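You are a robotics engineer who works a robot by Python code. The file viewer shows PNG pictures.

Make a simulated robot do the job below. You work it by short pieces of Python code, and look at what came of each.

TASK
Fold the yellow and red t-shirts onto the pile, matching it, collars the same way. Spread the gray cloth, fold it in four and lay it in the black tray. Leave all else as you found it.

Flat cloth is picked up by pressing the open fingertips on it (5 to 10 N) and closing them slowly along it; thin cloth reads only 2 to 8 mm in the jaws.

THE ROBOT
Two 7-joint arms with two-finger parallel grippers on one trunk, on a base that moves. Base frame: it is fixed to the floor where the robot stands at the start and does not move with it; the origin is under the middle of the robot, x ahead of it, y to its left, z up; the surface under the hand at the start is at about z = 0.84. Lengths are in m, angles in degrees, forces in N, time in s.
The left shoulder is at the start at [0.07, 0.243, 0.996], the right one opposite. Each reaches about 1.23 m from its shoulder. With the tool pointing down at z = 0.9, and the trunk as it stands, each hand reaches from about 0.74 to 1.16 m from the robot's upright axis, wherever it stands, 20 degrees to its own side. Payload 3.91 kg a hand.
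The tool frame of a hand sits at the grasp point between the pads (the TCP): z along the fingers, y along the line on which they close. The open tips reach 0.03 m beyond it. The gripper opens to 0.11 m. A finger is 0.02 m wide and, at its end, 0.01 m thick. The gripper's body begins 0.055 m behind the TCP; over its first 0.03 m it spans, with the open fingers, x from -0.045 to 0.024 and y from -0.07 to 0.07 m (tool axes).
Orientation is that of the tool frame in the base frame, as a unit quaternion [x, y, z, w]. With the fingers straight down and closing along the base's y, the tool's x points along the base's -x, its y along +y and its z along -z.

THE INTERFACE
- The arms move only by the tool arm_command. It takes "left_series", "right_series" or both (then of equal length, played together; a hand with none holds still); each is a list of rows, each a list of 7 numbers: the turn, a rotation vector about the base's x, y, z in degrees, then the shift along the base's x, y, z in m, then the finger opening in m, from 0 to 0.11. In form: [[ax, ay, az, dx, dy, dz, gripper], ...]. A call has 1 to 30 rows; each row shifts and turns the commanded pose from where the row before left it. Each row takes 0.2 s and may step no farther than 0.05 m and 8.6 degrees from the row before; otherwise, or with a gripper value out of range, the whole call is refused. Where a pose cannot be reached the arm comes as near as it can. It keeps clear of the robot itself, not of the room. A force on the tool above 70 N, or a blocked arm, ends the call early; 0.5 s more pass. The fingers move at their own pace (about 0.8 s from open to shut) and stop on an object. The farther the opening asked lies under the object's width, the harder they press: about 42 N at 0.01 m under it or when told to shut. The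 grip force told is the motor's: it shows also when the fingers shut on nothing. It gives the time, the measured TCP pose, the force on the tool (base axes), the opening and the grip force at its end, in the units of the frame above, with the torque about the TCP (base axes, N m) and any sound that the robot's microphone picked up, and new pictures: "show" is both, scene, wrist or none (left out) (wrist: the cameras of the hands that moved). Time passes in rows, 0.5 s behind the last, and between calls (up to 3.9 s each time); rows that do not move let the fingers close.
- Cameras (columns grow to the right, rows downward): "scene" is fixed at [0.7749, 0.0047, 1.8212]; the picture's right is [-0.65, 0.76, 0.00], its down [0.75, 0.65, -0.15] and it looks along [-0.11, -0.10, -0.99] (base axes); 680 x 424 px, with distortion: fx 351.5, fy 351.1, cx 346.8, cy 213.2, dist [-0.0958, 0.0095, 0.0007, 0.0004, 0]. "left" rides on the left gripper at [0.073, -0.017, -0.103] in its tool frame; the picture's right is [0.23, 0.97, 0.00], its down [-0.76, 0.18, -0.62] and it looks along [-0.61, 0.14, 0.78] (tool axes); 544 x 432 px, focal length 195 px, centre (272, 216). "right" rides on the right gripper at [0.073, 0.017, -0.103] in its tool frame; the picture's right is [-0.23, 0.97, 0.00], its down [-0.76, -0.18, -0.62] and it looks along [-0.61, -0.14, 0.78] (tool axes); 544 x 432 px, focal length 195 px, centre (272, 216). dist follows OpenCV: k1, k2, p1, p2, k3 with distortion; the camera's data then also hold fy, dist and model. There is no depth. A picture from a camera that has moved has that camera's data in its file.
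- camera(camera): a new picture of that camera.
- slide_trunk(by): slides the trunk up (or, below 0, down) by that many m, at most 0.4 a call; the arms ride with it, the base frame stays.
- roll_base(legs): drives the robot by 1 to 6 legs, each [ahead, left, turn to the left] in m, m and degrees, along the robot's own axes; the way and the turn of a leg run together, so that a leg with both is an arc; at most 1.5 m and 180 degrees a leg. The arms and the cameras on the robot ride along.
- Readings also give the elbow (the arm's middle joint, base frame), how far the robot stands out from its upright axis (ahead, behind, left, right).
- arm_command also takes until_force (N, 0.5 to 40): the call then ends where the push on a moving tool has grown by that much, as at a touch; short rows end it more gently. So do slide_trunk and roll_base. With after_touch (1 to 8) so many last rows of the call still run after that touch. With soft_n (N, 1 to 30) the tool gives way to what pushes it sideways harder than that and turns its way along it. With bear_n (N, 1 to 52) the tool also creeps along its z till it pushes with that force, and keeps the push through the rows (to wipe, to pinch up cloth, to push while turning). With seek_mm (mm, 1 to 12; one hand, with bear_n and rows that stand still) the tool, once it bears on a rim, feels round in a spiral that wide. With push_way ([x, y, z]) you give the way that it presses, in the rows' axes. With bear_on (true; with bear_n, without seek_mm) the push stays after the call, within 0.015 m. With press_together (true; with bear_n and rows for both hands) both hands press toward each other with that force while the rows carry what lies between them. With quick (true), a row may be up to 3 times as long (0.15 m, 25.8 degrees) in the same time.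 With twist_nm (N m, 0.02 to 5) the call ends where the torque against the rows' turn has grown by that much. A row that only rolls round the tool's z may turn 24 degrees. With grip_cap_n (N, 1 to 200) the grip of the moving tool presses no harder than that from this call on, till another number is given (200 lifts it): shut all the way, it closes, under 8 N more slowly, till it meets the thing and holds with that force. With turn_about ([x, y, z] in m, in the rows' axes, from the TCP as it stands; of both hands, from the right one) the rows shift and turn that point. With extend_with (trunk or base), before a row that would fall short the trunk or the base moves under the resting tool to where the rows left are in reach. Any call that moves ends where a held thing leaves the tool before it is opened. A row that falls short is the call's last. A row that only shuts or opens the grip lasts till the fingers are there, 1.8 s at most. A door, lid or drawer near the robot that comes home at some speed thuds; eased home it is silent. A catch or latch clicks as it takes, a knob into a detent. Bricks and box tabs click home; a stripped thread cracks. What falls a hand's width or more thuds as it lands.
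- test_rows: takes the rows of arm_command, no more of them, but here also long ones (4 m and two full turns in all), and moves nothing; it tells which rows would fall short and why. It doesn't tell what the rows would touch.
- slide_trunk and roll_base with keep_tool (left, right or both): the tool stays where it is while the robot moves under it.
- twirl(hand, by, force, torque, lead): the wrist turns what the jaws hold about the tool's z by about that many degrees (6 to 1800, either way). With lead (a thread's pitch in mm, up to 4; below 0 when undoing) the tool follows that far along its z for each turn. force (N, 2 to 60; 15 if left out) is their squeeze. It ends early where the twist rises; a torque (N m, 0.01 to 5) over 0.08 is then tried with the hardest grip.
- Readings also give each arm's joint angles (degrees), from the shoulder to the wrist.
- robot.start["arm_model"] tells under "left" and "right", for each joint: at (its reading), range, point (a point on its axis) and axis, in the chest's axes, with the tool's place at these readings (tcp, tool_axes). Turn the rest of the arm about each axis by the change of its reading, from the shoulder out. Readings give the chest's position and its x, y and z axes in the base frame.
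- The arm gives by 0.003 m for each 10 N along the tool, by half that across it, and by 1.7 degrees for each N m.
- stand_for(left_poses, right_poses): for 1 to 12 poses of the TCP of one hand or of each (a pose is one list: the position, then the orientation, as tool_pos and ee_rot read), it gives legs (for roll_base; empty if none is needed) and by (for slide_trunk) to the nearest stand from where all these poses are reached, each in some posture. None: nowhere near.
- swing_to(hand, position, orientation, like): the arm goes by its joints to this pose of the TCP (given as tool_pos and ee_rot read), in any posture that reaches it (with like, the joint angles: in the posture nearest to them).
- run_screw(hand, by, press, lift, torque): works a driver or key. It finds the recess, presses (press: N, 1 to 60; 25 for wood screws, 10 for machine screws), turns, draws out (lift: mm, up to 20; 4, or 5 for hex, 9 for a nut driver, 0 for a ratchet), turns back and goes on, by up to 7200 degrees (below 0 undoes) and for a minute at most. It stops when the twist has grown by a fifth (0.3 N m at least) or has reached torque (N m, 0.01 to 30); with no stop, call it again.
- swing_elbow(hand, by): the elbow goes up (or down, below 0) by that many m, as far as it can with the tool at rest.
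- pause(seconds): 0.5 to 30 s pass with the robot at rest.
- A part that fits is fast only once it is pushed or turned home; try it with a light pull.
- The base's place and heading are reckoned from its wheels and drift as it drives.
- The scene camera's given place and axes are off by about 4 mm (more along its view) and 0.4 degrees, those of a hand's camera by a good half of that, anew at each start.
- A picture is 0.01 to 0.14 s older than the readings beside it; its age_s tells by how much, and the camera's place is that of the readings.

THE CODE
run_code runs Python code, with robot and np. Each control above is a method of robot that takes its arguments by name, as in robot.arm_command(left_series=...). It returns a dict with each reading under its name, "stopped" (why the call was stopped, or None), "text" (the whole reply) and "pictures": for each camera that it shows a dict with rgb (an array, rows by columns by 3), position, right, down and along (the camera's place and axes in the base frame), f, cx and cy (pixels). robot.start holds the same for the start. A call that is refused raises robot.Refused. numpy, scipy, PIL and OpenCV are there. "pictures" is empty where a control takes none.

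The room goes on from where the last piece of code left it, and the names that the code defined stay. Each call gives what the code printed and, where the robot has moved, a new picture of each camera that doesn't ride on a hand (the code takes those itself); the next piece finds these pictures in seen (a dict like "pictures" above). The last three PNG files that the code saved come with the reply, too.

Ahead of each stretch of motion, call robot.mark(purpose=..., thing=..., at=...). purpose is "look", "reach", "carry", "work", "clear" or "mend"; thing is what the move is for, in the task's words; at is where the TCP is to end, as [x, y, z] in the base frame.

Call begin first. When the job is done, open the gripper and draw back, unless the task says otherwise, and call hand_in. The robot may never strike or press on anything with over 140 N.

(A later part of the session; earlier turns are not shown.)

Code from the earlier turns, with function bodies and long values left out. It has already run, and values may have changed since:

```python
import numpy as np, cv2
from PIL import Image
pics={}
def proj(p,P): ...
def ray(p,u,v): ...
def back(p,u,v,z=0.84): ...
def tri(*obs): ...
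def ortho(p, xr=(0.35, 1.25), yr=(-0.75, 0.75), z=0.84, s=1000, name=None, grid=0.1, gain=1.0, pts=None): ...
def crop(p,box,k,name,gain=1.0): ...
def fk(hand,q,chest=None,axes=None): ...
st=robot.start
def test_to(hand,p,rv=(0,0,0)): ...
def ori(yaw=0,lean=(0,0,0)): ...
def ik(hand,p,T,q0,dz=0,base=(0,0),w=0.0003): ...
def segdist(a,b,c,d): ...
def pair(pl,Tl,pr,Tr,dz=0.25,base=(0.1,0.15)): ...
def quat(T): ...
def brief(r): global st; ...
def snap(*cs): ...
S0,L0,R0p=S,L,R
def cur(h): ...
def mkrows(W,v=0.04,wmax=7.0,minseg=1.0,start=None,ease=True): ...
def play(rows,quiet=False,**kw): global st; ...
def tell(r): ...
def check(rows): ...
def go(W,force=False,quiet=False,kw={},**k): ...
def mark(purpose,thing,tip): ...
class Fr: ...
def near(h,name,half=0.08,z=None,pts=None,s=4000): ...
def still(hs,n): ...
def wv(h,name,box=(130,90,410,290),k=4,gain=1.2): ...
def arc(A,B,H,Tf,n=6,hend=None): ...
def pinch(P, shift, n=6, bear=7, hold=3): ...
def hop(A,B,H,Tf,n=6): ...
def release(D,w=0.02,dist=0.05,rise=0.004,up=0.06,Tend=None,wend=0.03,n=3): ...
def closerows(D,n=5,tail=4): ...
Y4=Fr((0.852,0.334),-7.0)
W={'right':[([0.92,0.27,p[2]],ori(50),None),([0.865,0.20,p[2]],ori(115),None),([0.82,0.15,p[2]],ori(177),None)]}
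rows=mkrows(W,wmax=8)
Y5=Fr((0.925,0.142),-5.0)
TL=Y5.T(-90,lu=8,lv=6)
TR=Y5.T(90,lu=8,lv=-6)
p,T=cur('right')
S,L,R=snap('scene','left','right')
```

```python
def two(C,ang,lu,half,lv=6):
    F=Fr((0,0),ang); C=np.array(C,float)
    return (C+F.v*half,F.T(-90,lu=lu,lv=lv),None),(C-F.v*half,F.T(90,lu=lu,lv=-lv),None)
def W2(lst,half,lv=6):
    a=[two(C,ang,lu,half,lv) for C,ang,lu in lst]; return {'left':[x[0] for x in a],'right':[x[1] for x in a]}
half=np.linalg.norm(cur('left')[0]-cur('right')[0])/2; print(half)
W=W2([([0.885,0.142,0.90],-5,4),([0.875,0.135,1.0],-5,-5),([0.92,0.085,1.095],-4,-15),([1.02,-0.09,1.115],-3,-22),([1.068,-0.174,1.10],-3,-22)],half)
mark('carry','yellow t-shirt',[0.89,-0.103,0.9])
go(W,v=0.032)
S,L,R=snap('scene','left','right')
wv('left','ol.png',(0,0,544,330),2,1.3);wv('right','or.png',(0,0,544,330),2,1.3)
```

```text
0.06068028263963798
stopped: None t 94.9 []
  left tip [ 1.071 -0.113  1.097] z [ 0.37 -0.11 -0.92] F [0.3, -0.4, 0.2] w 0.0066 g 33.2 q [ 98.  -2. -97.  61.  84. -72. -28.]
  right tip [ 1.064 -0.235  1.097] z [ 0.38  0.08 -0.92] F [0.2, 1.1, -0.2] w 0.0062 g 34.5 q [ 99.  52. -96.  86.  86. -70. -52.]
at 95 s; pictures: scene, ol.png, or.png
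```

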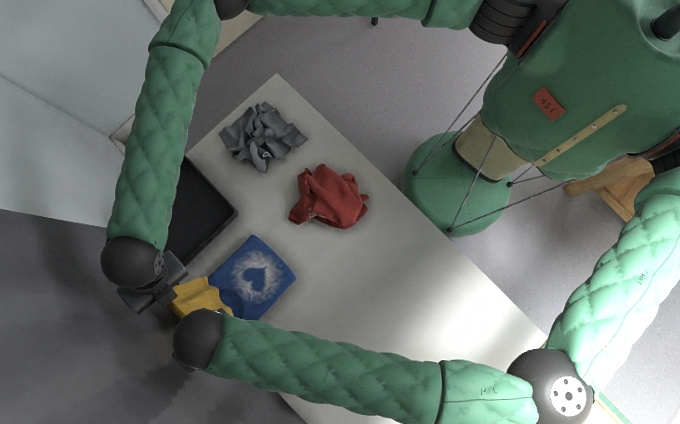

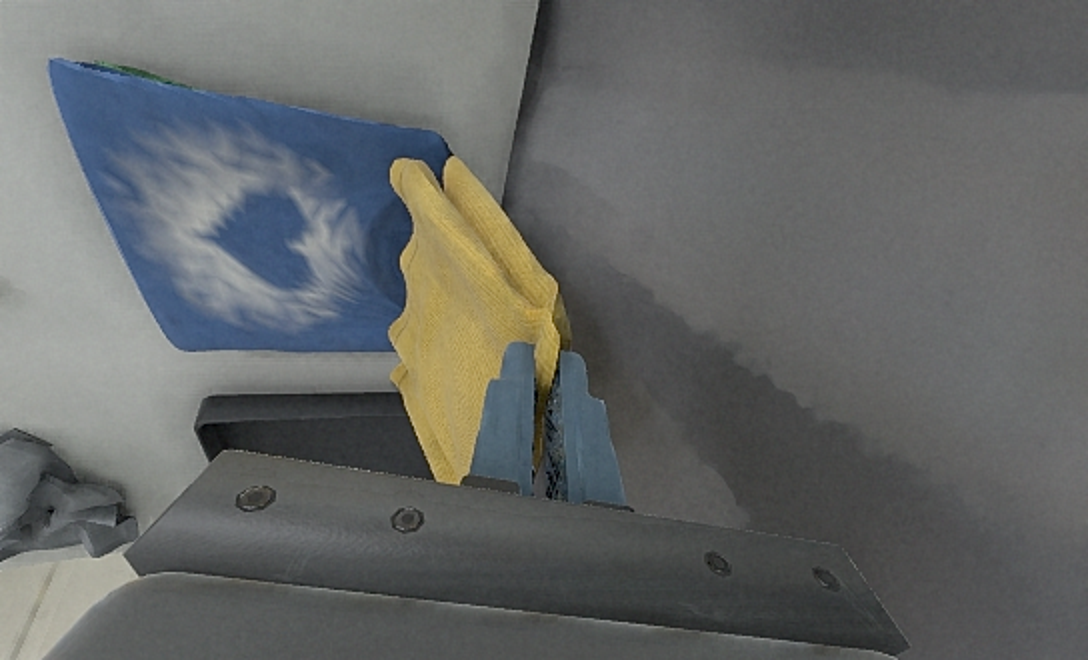

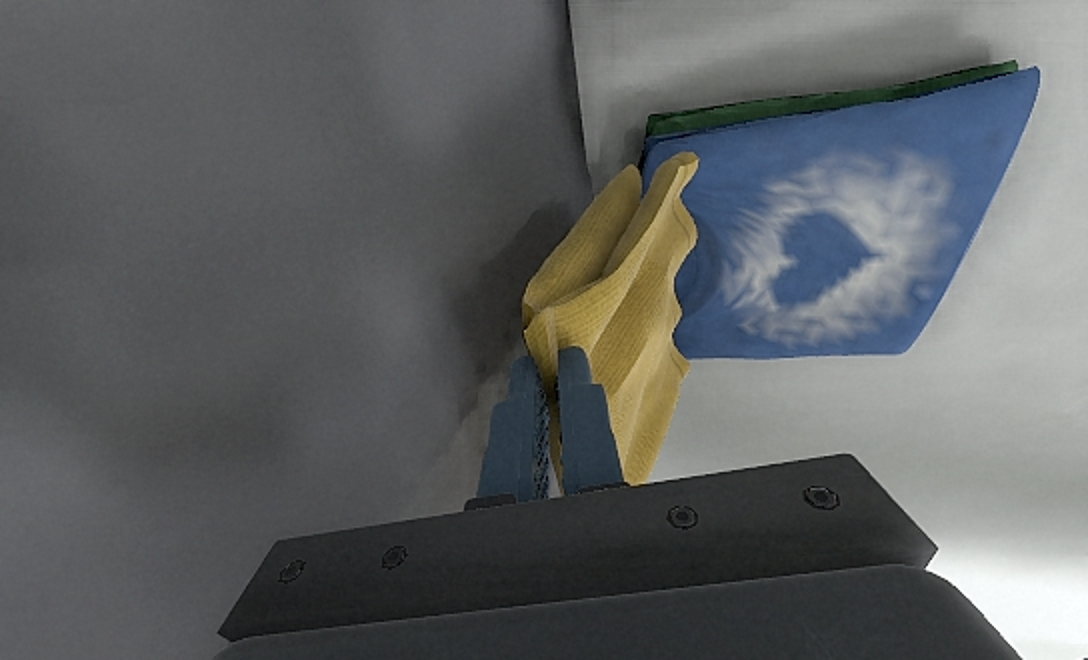

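```python
print('hemL',tri((L,395/2,162/2),(R,689/2,370/2)))
print('hemR',tri((L,392/2,378/2),(R,695/2,156/2)))
print('pile nearL',tri((L,50/2,60/2),(R,906/2,353/2)))
print('pile nearR',tri((L,180/2,350/2),(R,1038/2,68/2)))
print('farL',back(L,440/2,132/2,0.868),'farR',back(R,648/2,143/2,0.868))
print('shoulderL',[back(L,452/2,156/2,z) for z in (0.89,0.9,0.91)],'shR',[back(R,636/2,165/2,z) for z in (0.89,0.9,0.91)])
```

```text
hemL (array([ 1.037, -0.096,  0.917]), [array([-0.1,  0. ]), array([-0.1,  0. ])])
hemR (array([ 1.025, -0.255,  0.923]), [array([0.8, 0.1]), array([ 1.2, -0.2])])
pile nearL (array([ 0.884, -0.082,  0.881]), [array([-1.3, -0.2]), array([-0.7, -0.1])])
pile nearR (array([ 0.876, -0.248,  0.883]), [array([ 0.2, -0. ]), array([ 0.3, -0. ])])
farL [ 1.072 -0.087  0.868] farR [ 1.063 -0.258  0.868]
shoulderL [array([ 1.076, -0.095,  0.89 ]), array([ 1.074, -0.093,  0.9  ]), array([ 1.072, -0.091,  0.91 ])] shR [array([ 1.068, -0.251,  0.89 ]), array([ 1.066, -0.253,  0.9  ]), array([ 1.064, -0.256,  0.91 ])]
at 95 s; pictures: none, as the robot has not moved
```

```python
yc=lambda x:-0.164-0.04*(x-0.876)
pth=[(1.095,1.068,-33),(1.098,1.050,-35),(1.045,1.042,-35),(0.99,1.01,-35),(0.945,0.966,-35)]
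go(W2([([x,yc(x),z],-3,lu) for x,z,lu in pth],half),v=0.02)
S,L,R=snap('scene','left','right')
wv('left','ol.png',(0,0,544,330),2,1.3);wv('right','or.png',(0,0,544,330),2,1.3)
ortho(S,xr=(0.8,1.15),yr=(-0.35,0.05),s=2000,name='o.png',grid=0.05,z=0.885,gain=1.2)
```

```text
stopped: None t 100.8 []
  left tip [ 0.948 -0.106  0.966] z [ 0.57 -0.13 -0.81] F [-0.4, -0.2, 0.4] w 0.0066 g 32.9 q [  96.    5. -107.   89.   58.  -65.    3.]
  right tip [ 0.942 -0.227  0.967] z [ 0.58  0.07 -0.81] F [0.2, 0.7, -0.2] w 0.0062 g 34.6 q [  90.   65. -100.  110.   59.  -55.  -30.]
at 101 s; pictures: scene, ol.png, or.png, o.png
```

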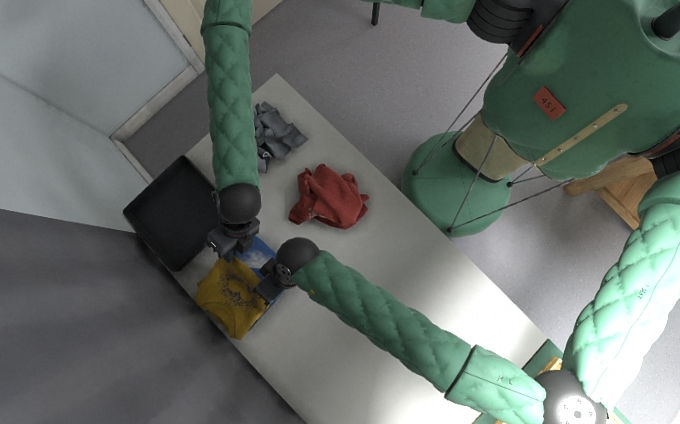

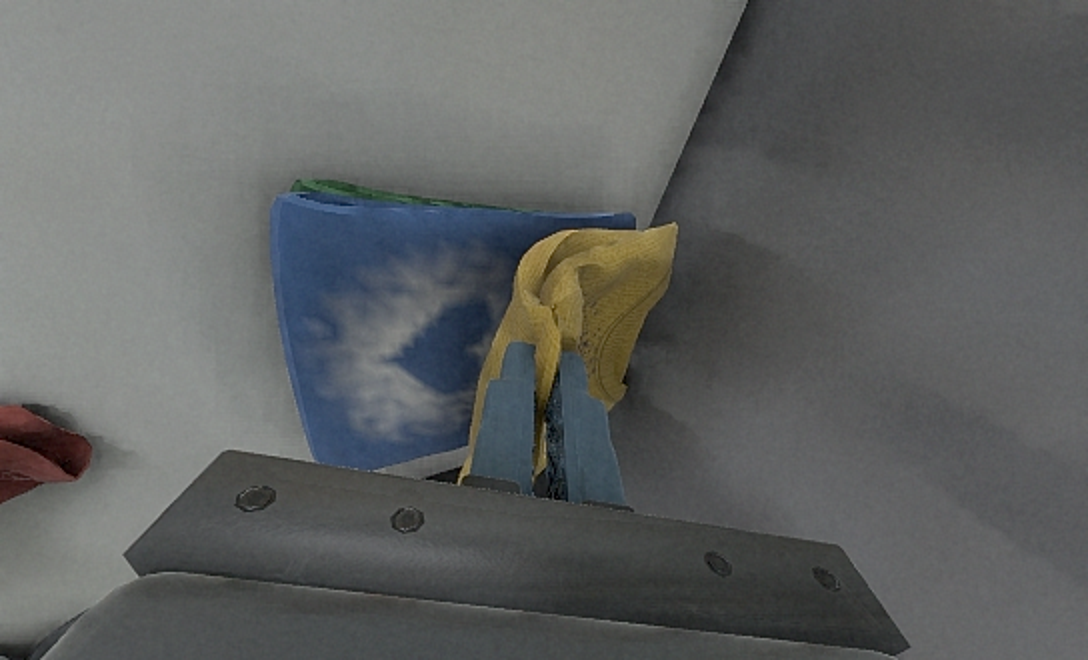

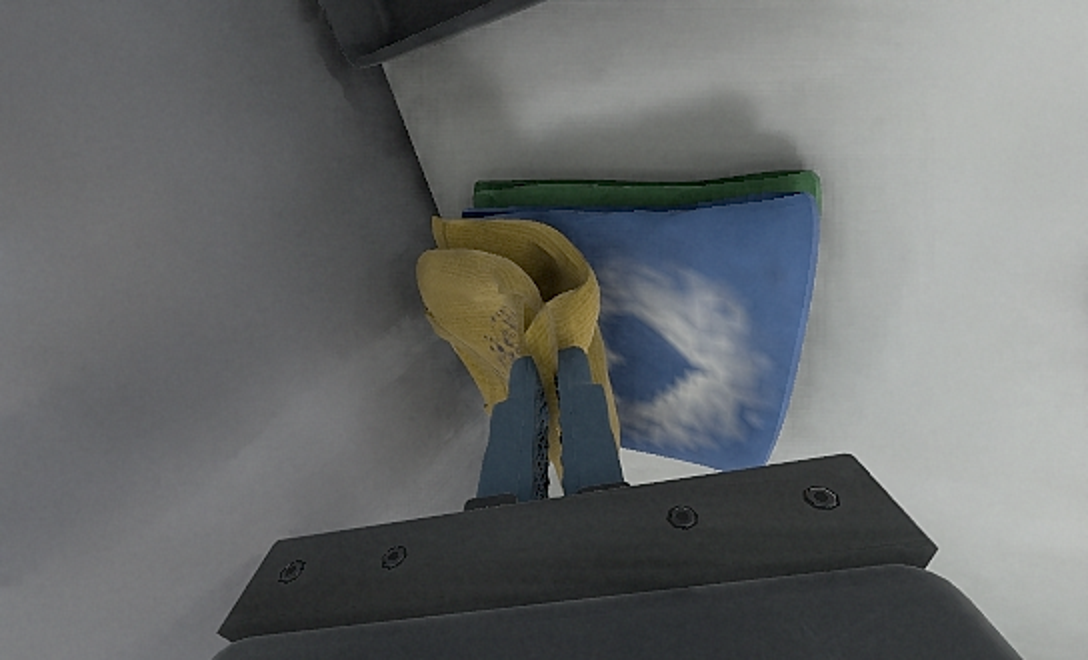

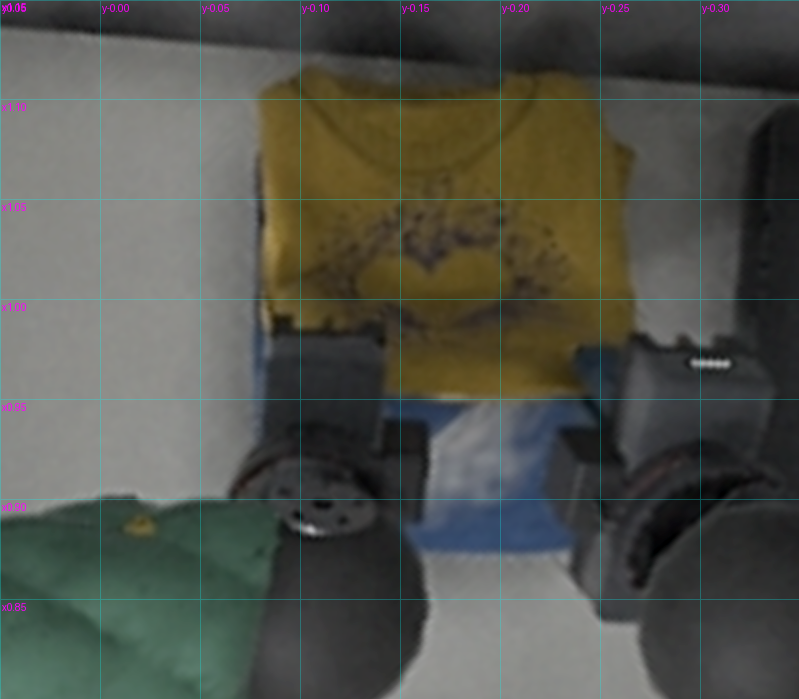

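```python
pth=[(0.912,0.932,-37),(0.886,0.902,-40)]
go(W2([([x,yc(x),z],-3,lu) for x,z,lu in pth],half),v=0.016)
S,L,R=snap('scene','left','right')
wv('left','ol.png',(0,0,544,330),2,1.3);wv('right','or.png',(0,0,544,330),2,1.3)
ortho(S,xr=(0.8,1.15),yr=(-0.35,0.05),s=2000,name='o.png',grid=0.05,z=0.895,gain=1.2)
```

```text
stopped: None t 107.2 []
  left tip [ 0.889 -0.104  0.903] z [ 0.64 -0.13 -0.76] F [-0.1, -0.5, 0.7] w 0.0066 g 33.0 q [  92.    4. -111.   96.   46.  -68.   16.]
  right tip [ 0.882 -0.226  0.902] z [ 0.65  0.06 -0.76] F [0.5, 1.0, 0.5] w 0.0062 g 34.3 q [  83.   69. -101.  118.   42.  -50.  -18.]
at 108 s; pictures: scene, ol.png, or.png, o.png
```

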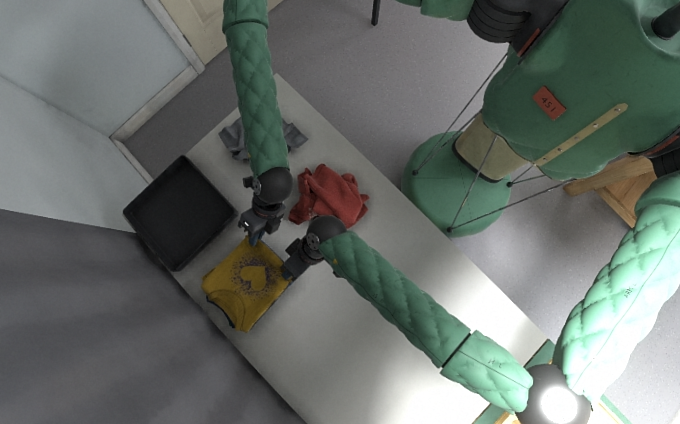

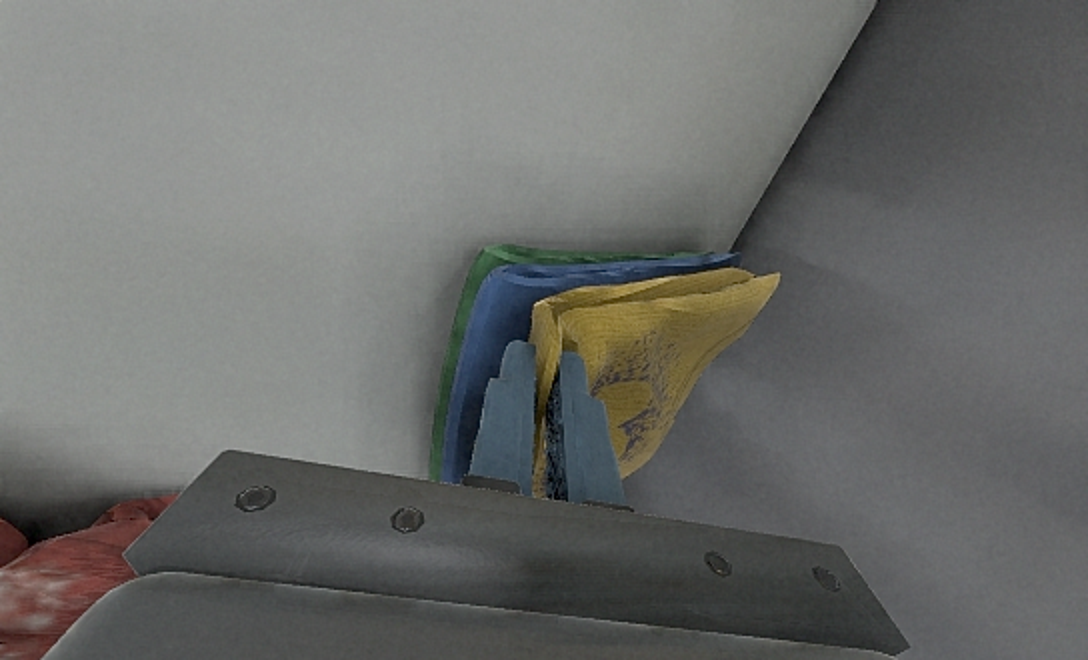

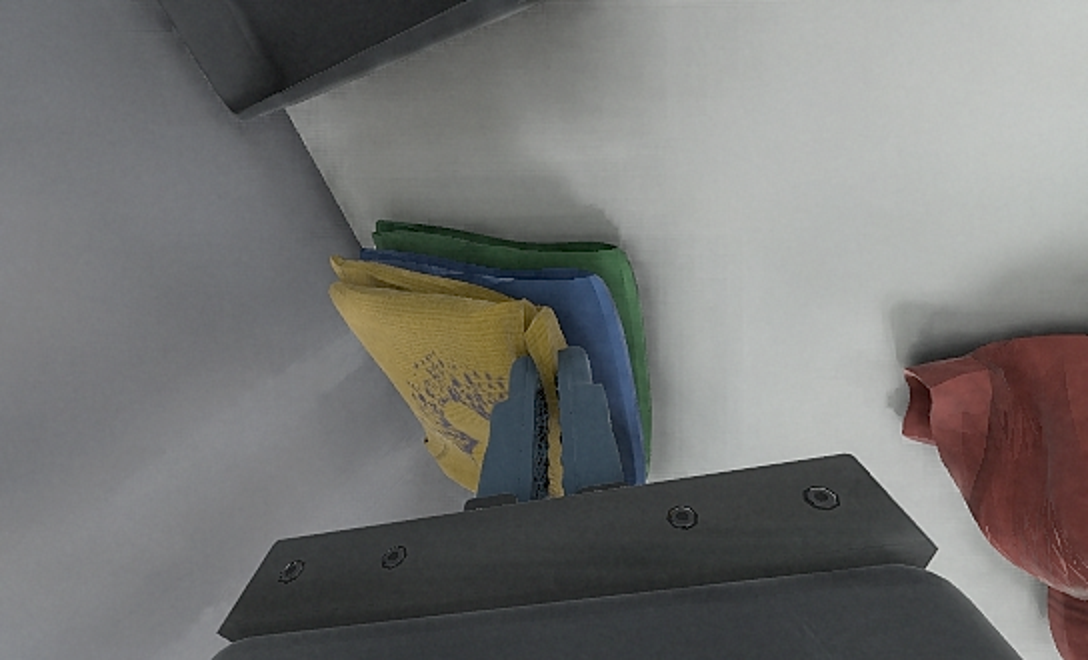

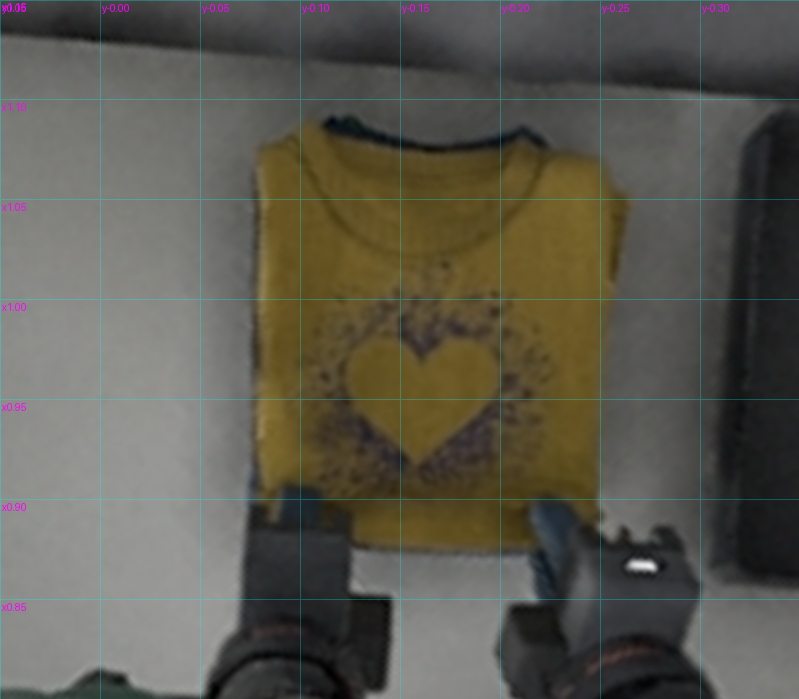

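```python
mark('clear','yellow t-shirt',[0.76,-0.05,1.0])
P=Fr((0,0),-3)
pl=cur('left')[0];pr=cur('right')[0]
rows={h+'_series':[[0,0,0,0,0,0,0.022]]*3 for h in('left','right')}
start={h:(*cur(h),0.022) for h in('left','right')}
r2=mkrows({'left':[(pl-P.u*0.04+[0,0,0.003],None,None),(pl-P.u*0.07+[0,0.02,0.05],None,0.04),([0.74,0.06,1.04],ori(-90),0.08)],
           'right':[(pr-P.u*0.04+[0,0,0.003],None,None),(pr-P.u*0.07+[0,-0.02,0.05],None,0.04),([0.72,-0.38,1.04],ori(90),0.08)]},v=[0.016,0.03,0.04],start=start,ease=False)
rows={k:rows[k]+r2[k] for k in rows}
assert check(rows); play(rows)
S,L,R=snap('scene','left','right')
wv('left','ol.png',(0,0,544,330),2,1.3);wv('right','or.png',(0,0,544,330),2,1.3)
ortho(S,xr=(0.5,1.15),yr=(-0.35,0.05),s=1800,name='o.png',grid=0.05,z=0.895,gain=1.2)
```

```text
stopped: None t 116.0 []
  left tip [0.74 0.06 1.04] z [-0. -0. -1.] F [-0.7, 0.1, 0.4] w 0.0796 g 0.0 q [ 99.  22. -98. 112.  96. -82.  -1.]
  right tip [ 0.72 -0.38  1.04] z [-0.  0. -1.] F [0.2, 0.4, -0.6] w 0.0803 g 0.1 q [ 97.  83. -95. 117.  91. -91. -56.]
at 116 s; pictures: scene, ol.png, or.png, o.png
```

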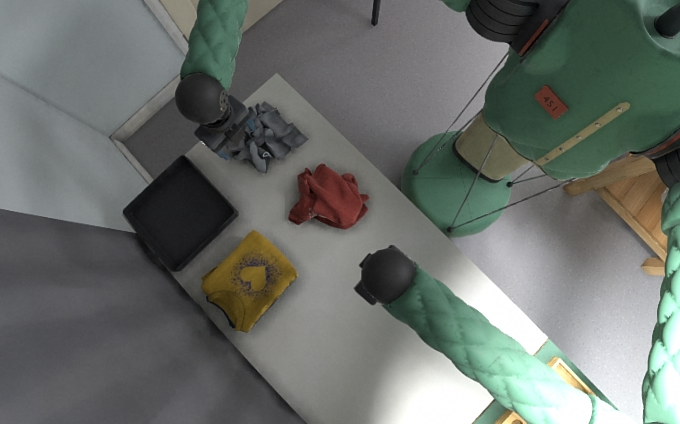

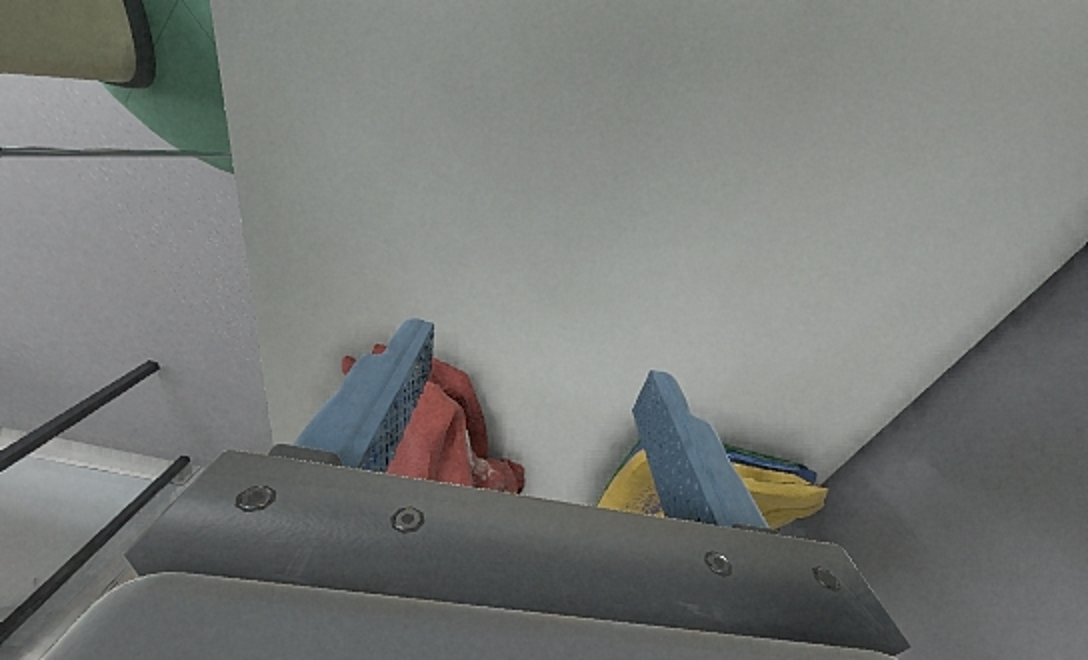

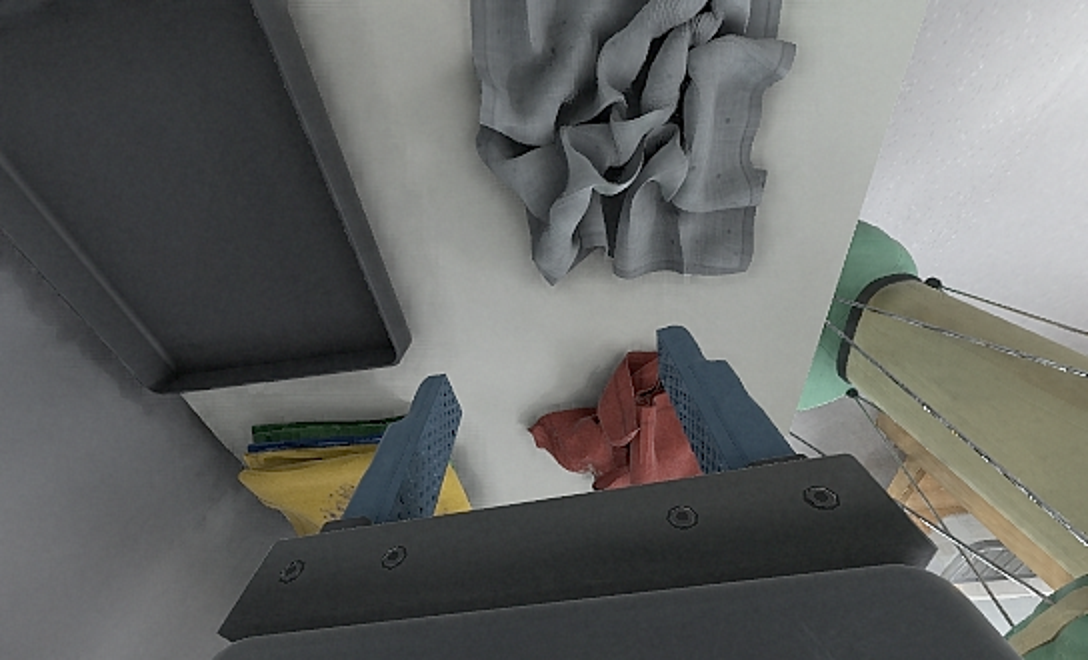

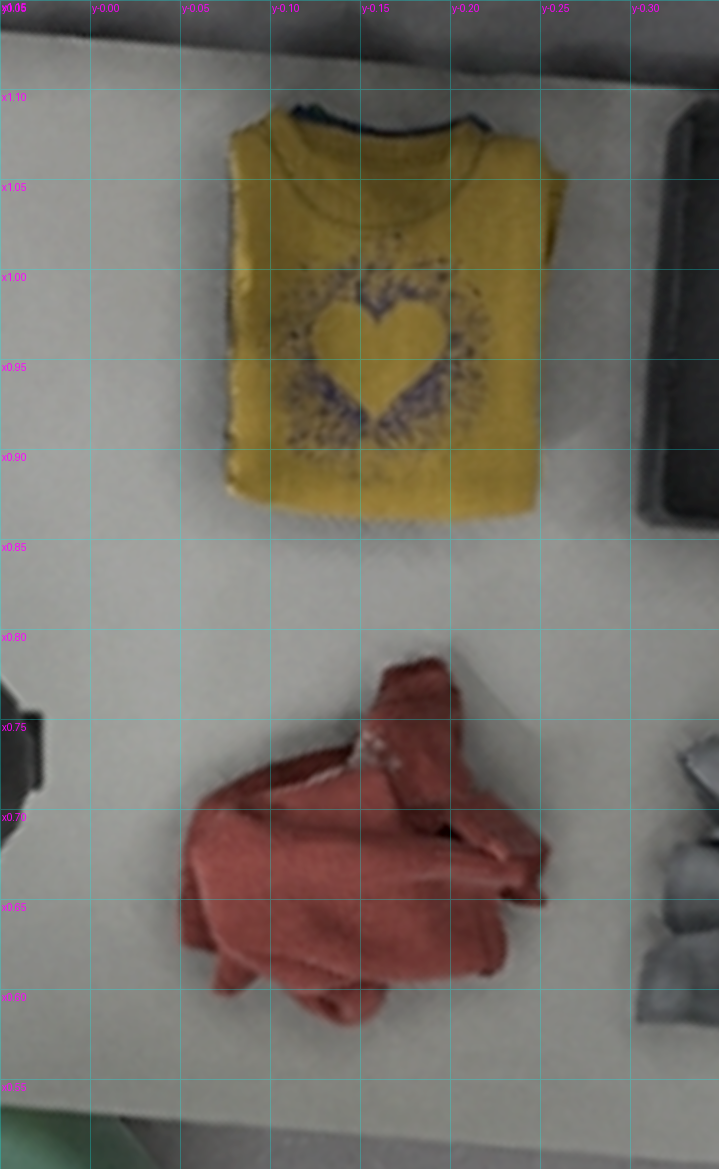

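```python
crop(R0p,(360,70,544,215),7,'a.png',1.2)
crop(R,(255,165,365,250),10,'b.png',1.5)
crop(L0,(0,0,150,190),6,'c.png',1.4)
```

```text
at 116 s; pictures: a.png, b.png, c.png
```

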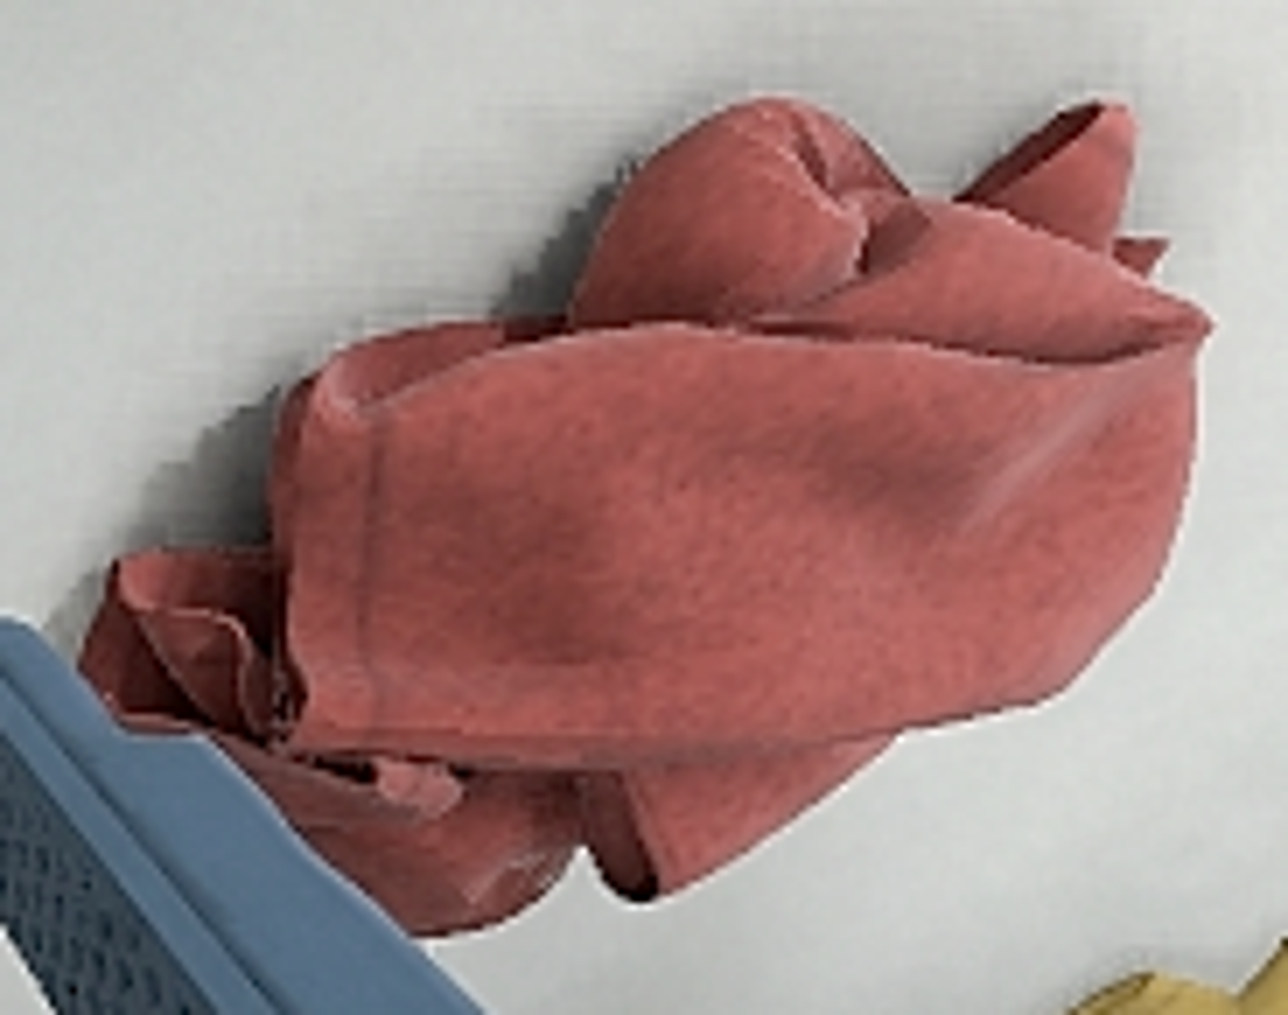

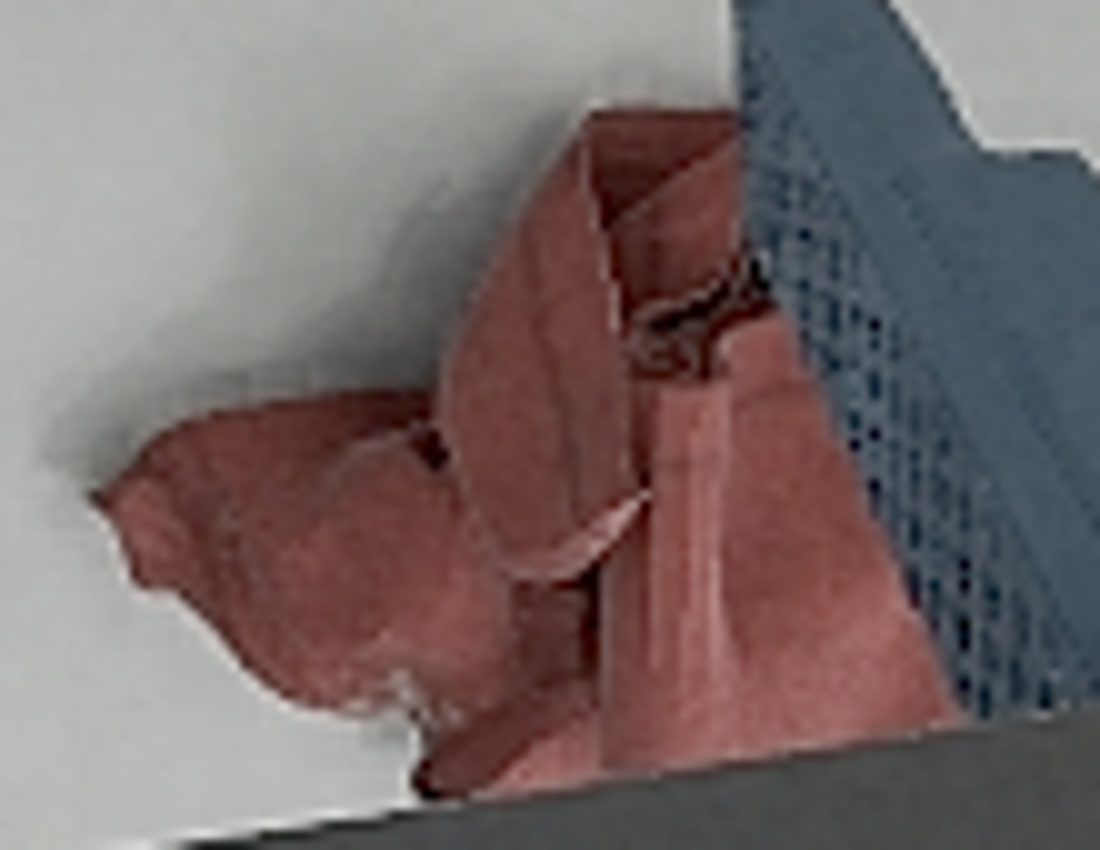

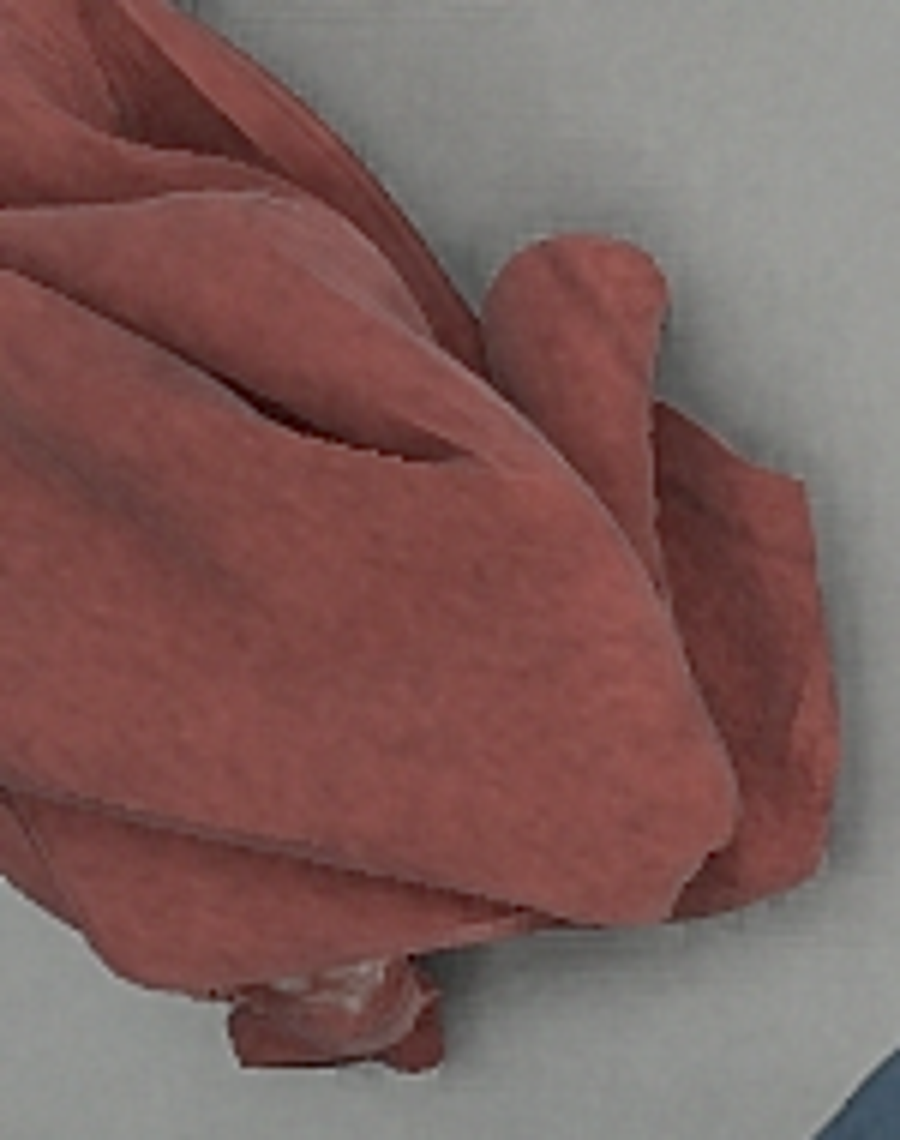

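```python
mark('reach','red t-shirt',[0.68,-0.22,0.96])
go({'right':[([0.69,-0.20,0.975],ori(90),0.06)]},v=0.04)
S,L,R=snap('scene','left','right')
Rr1=R
crop(R,(130,20,430,250),4,'a.png',1.5)
ortho(R,xr=(0.55,0.83),yr=(-0.32,-0.05),s=3600,name='or.png',grid=0.02,z=0.87,gain=1.5)
```

```text
stopped: None t 117.8 []
  left tip [0.74 0.06 1.04] z [ 0.  0. -1.] F [-0.6, -0.5, -0.2] w 0.0796 g 0.0 q [ 99.  22. -98. 112.  96. -82.  -1.]
  right tip [ 0.69  -0.199  0.976] z [ 0. -0. -1.] F [-0.5, 0.3, -0.7] w 0.0612 g 0.1 q [ 93.  71. -99. 128.  86. -84. -32.]
at 118 s; pictures: scene, a.png, or.png
```

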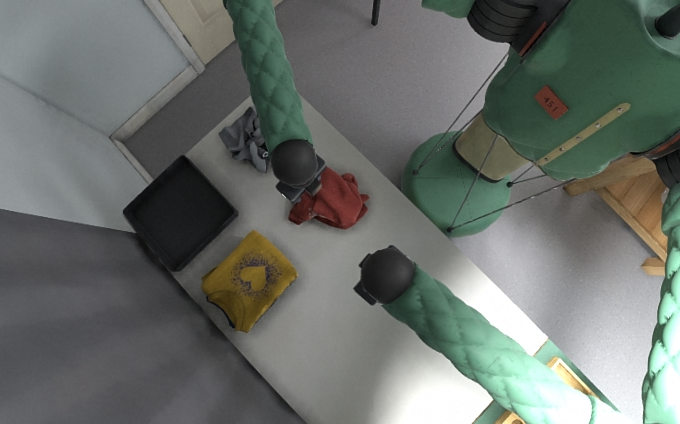

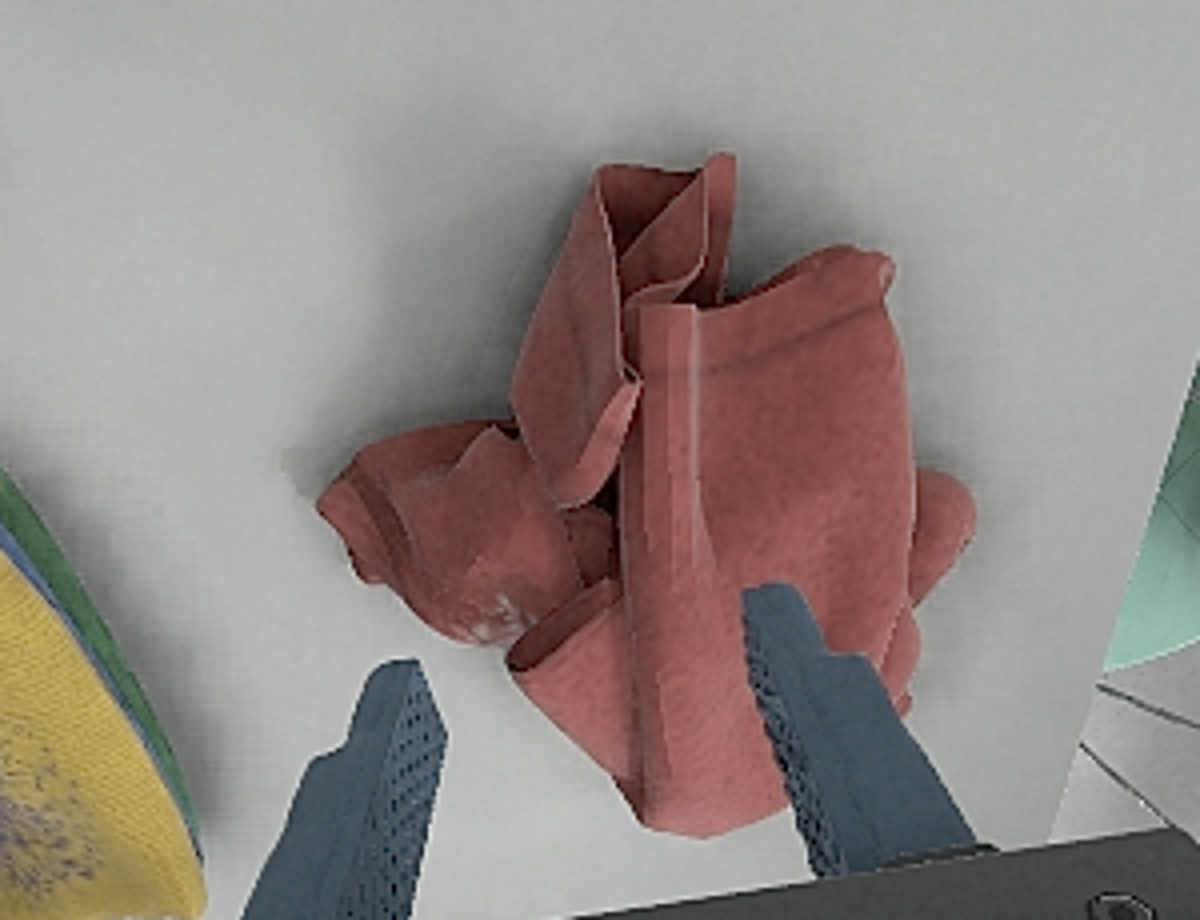

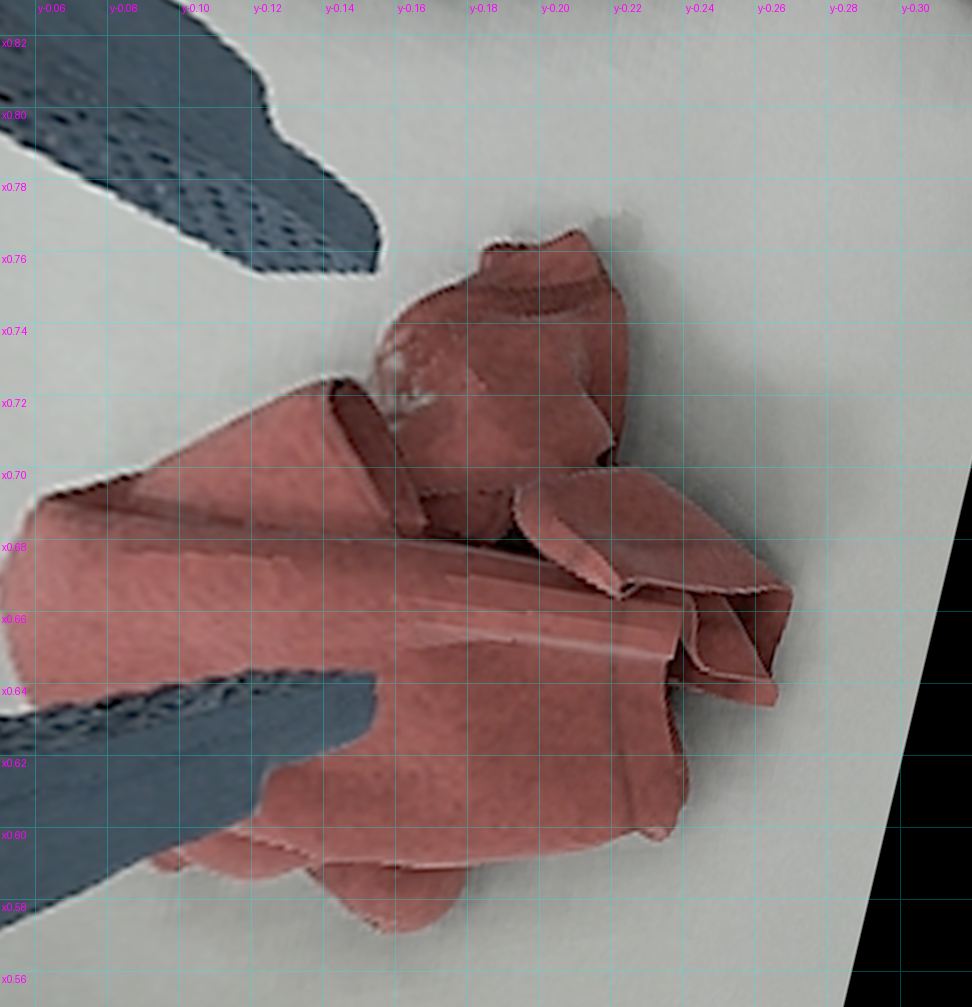

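```python
a=lambda u,v:(R0p,360+u/7,70+v/7); b=lambda u,v:(Rr1,130+u/4,20+v/4)
print('corner1',tri(a(118,560),b(725,155)))
print('corner2',tri(a(80,670),b(600,170)))
print('top',tri(a(375,768),b(635,378)))
print('hem nub',tri(a(320,390),b(885,270)))
print('hem far',tri(a(295,735),b(690,305)))
for p,T in [([0.70,0.05,1.42],ori(90,(50,0,0))),([0.72,0.15,1.42],ori(90,(40,-30,0))),([0.72,0.15,1.42],ori(90,(0,0,0)))]:
    q,e,el=ik('right',np.array(p),T,np.array(st['right_joint angles']),0.25,(0.1,0.15)); print(q.round(),e,el,T[:,2])
```

```text
corner1 (array([ 0.634, -0.266,  0.854]), [array([ 1.1, -0.8]), array([-1.3, -1.7])])
corner2 (array([ 0.666, -0.27 ,  0.847]), [array([ 0.8, -0.6]), array([-1.1, -1.2])])
top (array([ 0.668, -0.233,  0.912]), [array([ 1.5, -0.7]), array([-1.5, -1.8])])
hem nub (array([ 0.599, -0.234,  0.868]), [array([ 1.6, -0.9]), array([-1.2, -1.8])])
hem far (array([ 0.655, -0.247,  0.91 ]), [array([ 4., -2.]), array([-4.1, -5.4])])
[ 94.  51. -58. 118. 125. -71. -16.] 5.763646205607142e-07 [ 0.537 -0.495  1.288] [ 0.     0.766 -0.643]
[107.  43. -71. 123.  91. -65.  -1.] 8.095378054771326e-07 [ 0.574 -0.436  1.378] [ 0.46   0.613 -0.643]
[126.  29. -92. 104. 124. -97. -13.] 1.056874773434173e-06 [ 0.576 -0.322  1.526] [ 0.  0. -1.]
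at 118 s; pictures: none, as the robot has not moved
```

```python
Tg=ori(90,(0,-20,0))
mark('reach','red t-shirt',[0.607,-0.223,0.86])
go({'right':[([0.60,-0.222,0.915],Tg,0.04),([0.607,-0.223,0.859],Tg,0.04)]},v=[0.035,0.02])
r=play(closerows({'right':[0,0,0]},n=4,tail=4))
S,L,R=snap('scene','left','right')
wv('right','or.png')
```

```text
stopped: None t 119.7 []
  left tip [0.74 0.06 1.04] z [ 0.  0. -1.] F [-0.7, 0.3, 0.3] w 0.0796 g 0.0 q [ 99.  22. -98. 112.  96. -82.  -1.]
  right tip [ 0.607 -0.223  0.859] z [ 0.34  0.01 -0.94] F [0.0, 0.1, -0.1] w 0.041 g 0.1 q [  78.   83. -106.  141.   47.  -66.  -21.]
stopped: None t 122.7 []
  left tip [0.74 0.06 1.04] z [ 0.  0. -1.] F [-0.5, 0.3, 0.4] w 0.0796 g 0.0 q [ 99.  22. -98. 112.  96. -82.  -1.]
  right tip [ 0.607 -0.223  0.859] z [ 0.34  0.01 -0.94] F [0.7, 0.2, 0.1] w 0.0035 g 42.3 q [  78.   83. -105.  141.   47.  -66.  -21.]
at 123 s; pictures: scene, or.png
```

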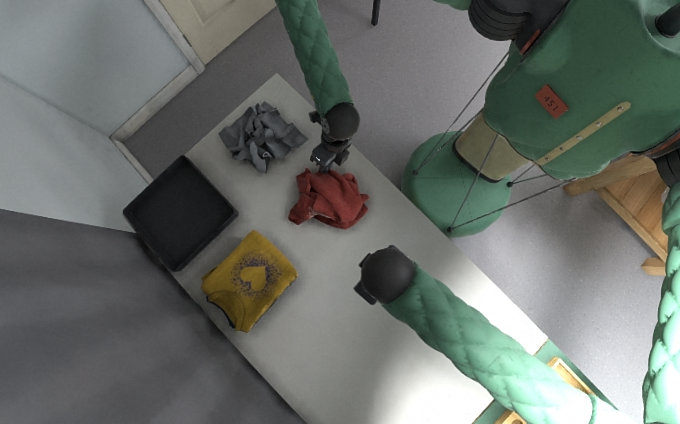

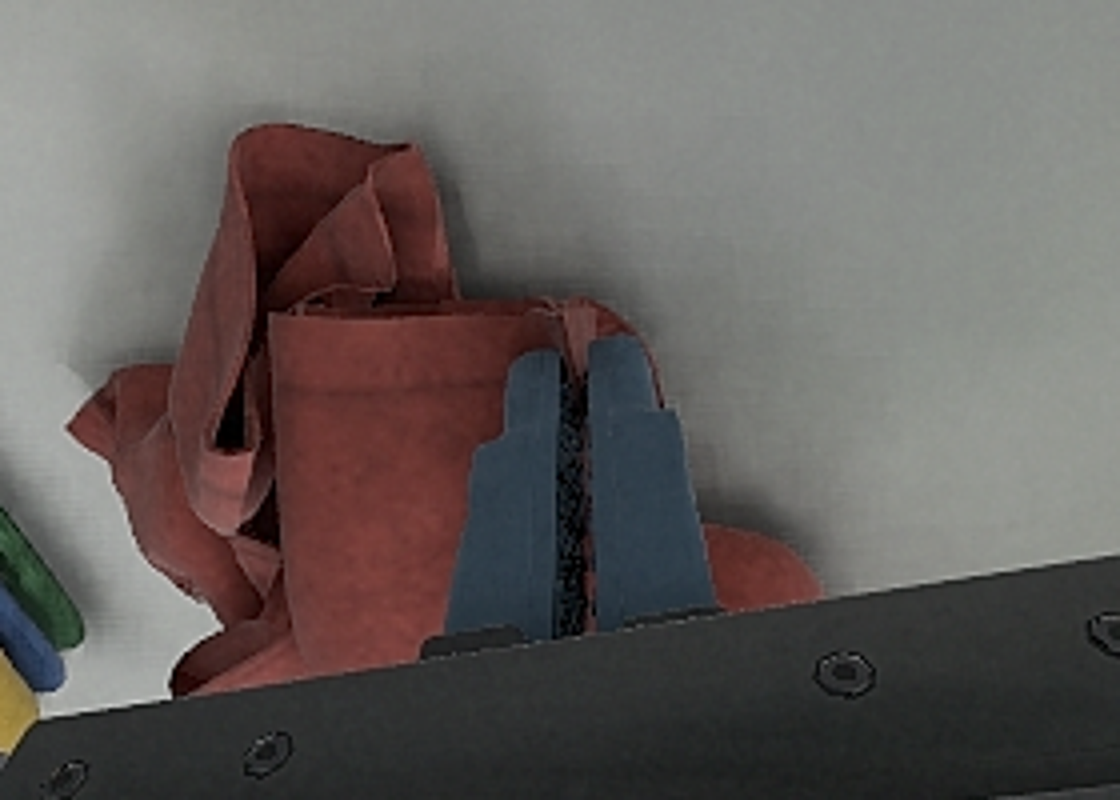

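```python
Wr=[([0.63,-0.16,1.0],ori(90,(10,-15,0)),None),([0.67,-0.08,1.2],ori(90,(28,-8,0)),None),([0.70,0.02,1.38],ori(90,(45,0,0)),None)]
Wl=[([0.73,0.22,1.10],ori(-90,(-25,0,0)),0.06),([0.71,0.32,1.17],ori(-90,(-50,0,0)),0.06),([0.70,0.33,1.24],ori(-90,(-72,0,0)),0.06)]
mark('work','red t-shirt',[0.70,0.02,1.37])
go({'left':Wl,'right':Wr},v=0.042)
S,L,R=snap('scene','left','right')
def rot_view(h,name,k=2,gain=1.3,flip=False,box=(0,0,544,300)):
    crop(pics[h],box,k,name,gain)
    if flip: Image.open(name).rotate(180).save(name)
rot_view('left','ol.png',flip=True);rot_view('right','or.png')
crop(S,(280,190,460,350),5,'o.png',1.3)
```

```text
stopped: None t 127.3 []
  left tip [0.701 0.33  1.239] z [ 0.   -0.95 -0.3 ] F [0.0, 0.6, 0.2] w 0.0605 g 0.1 q [ 80.  74. -71. 126. 148. -46. -58.]
  right tip [0.701 0.021 1.38 ] z [-0.    0.7  -0.71] F [-0.2, 0.7, -0.6] w 0.0035 g 41.4 q [108.  59. -77. 118. 132. -70. -26.]
at 128 s; pictures: scene, ol.png, or.png, o.png
```

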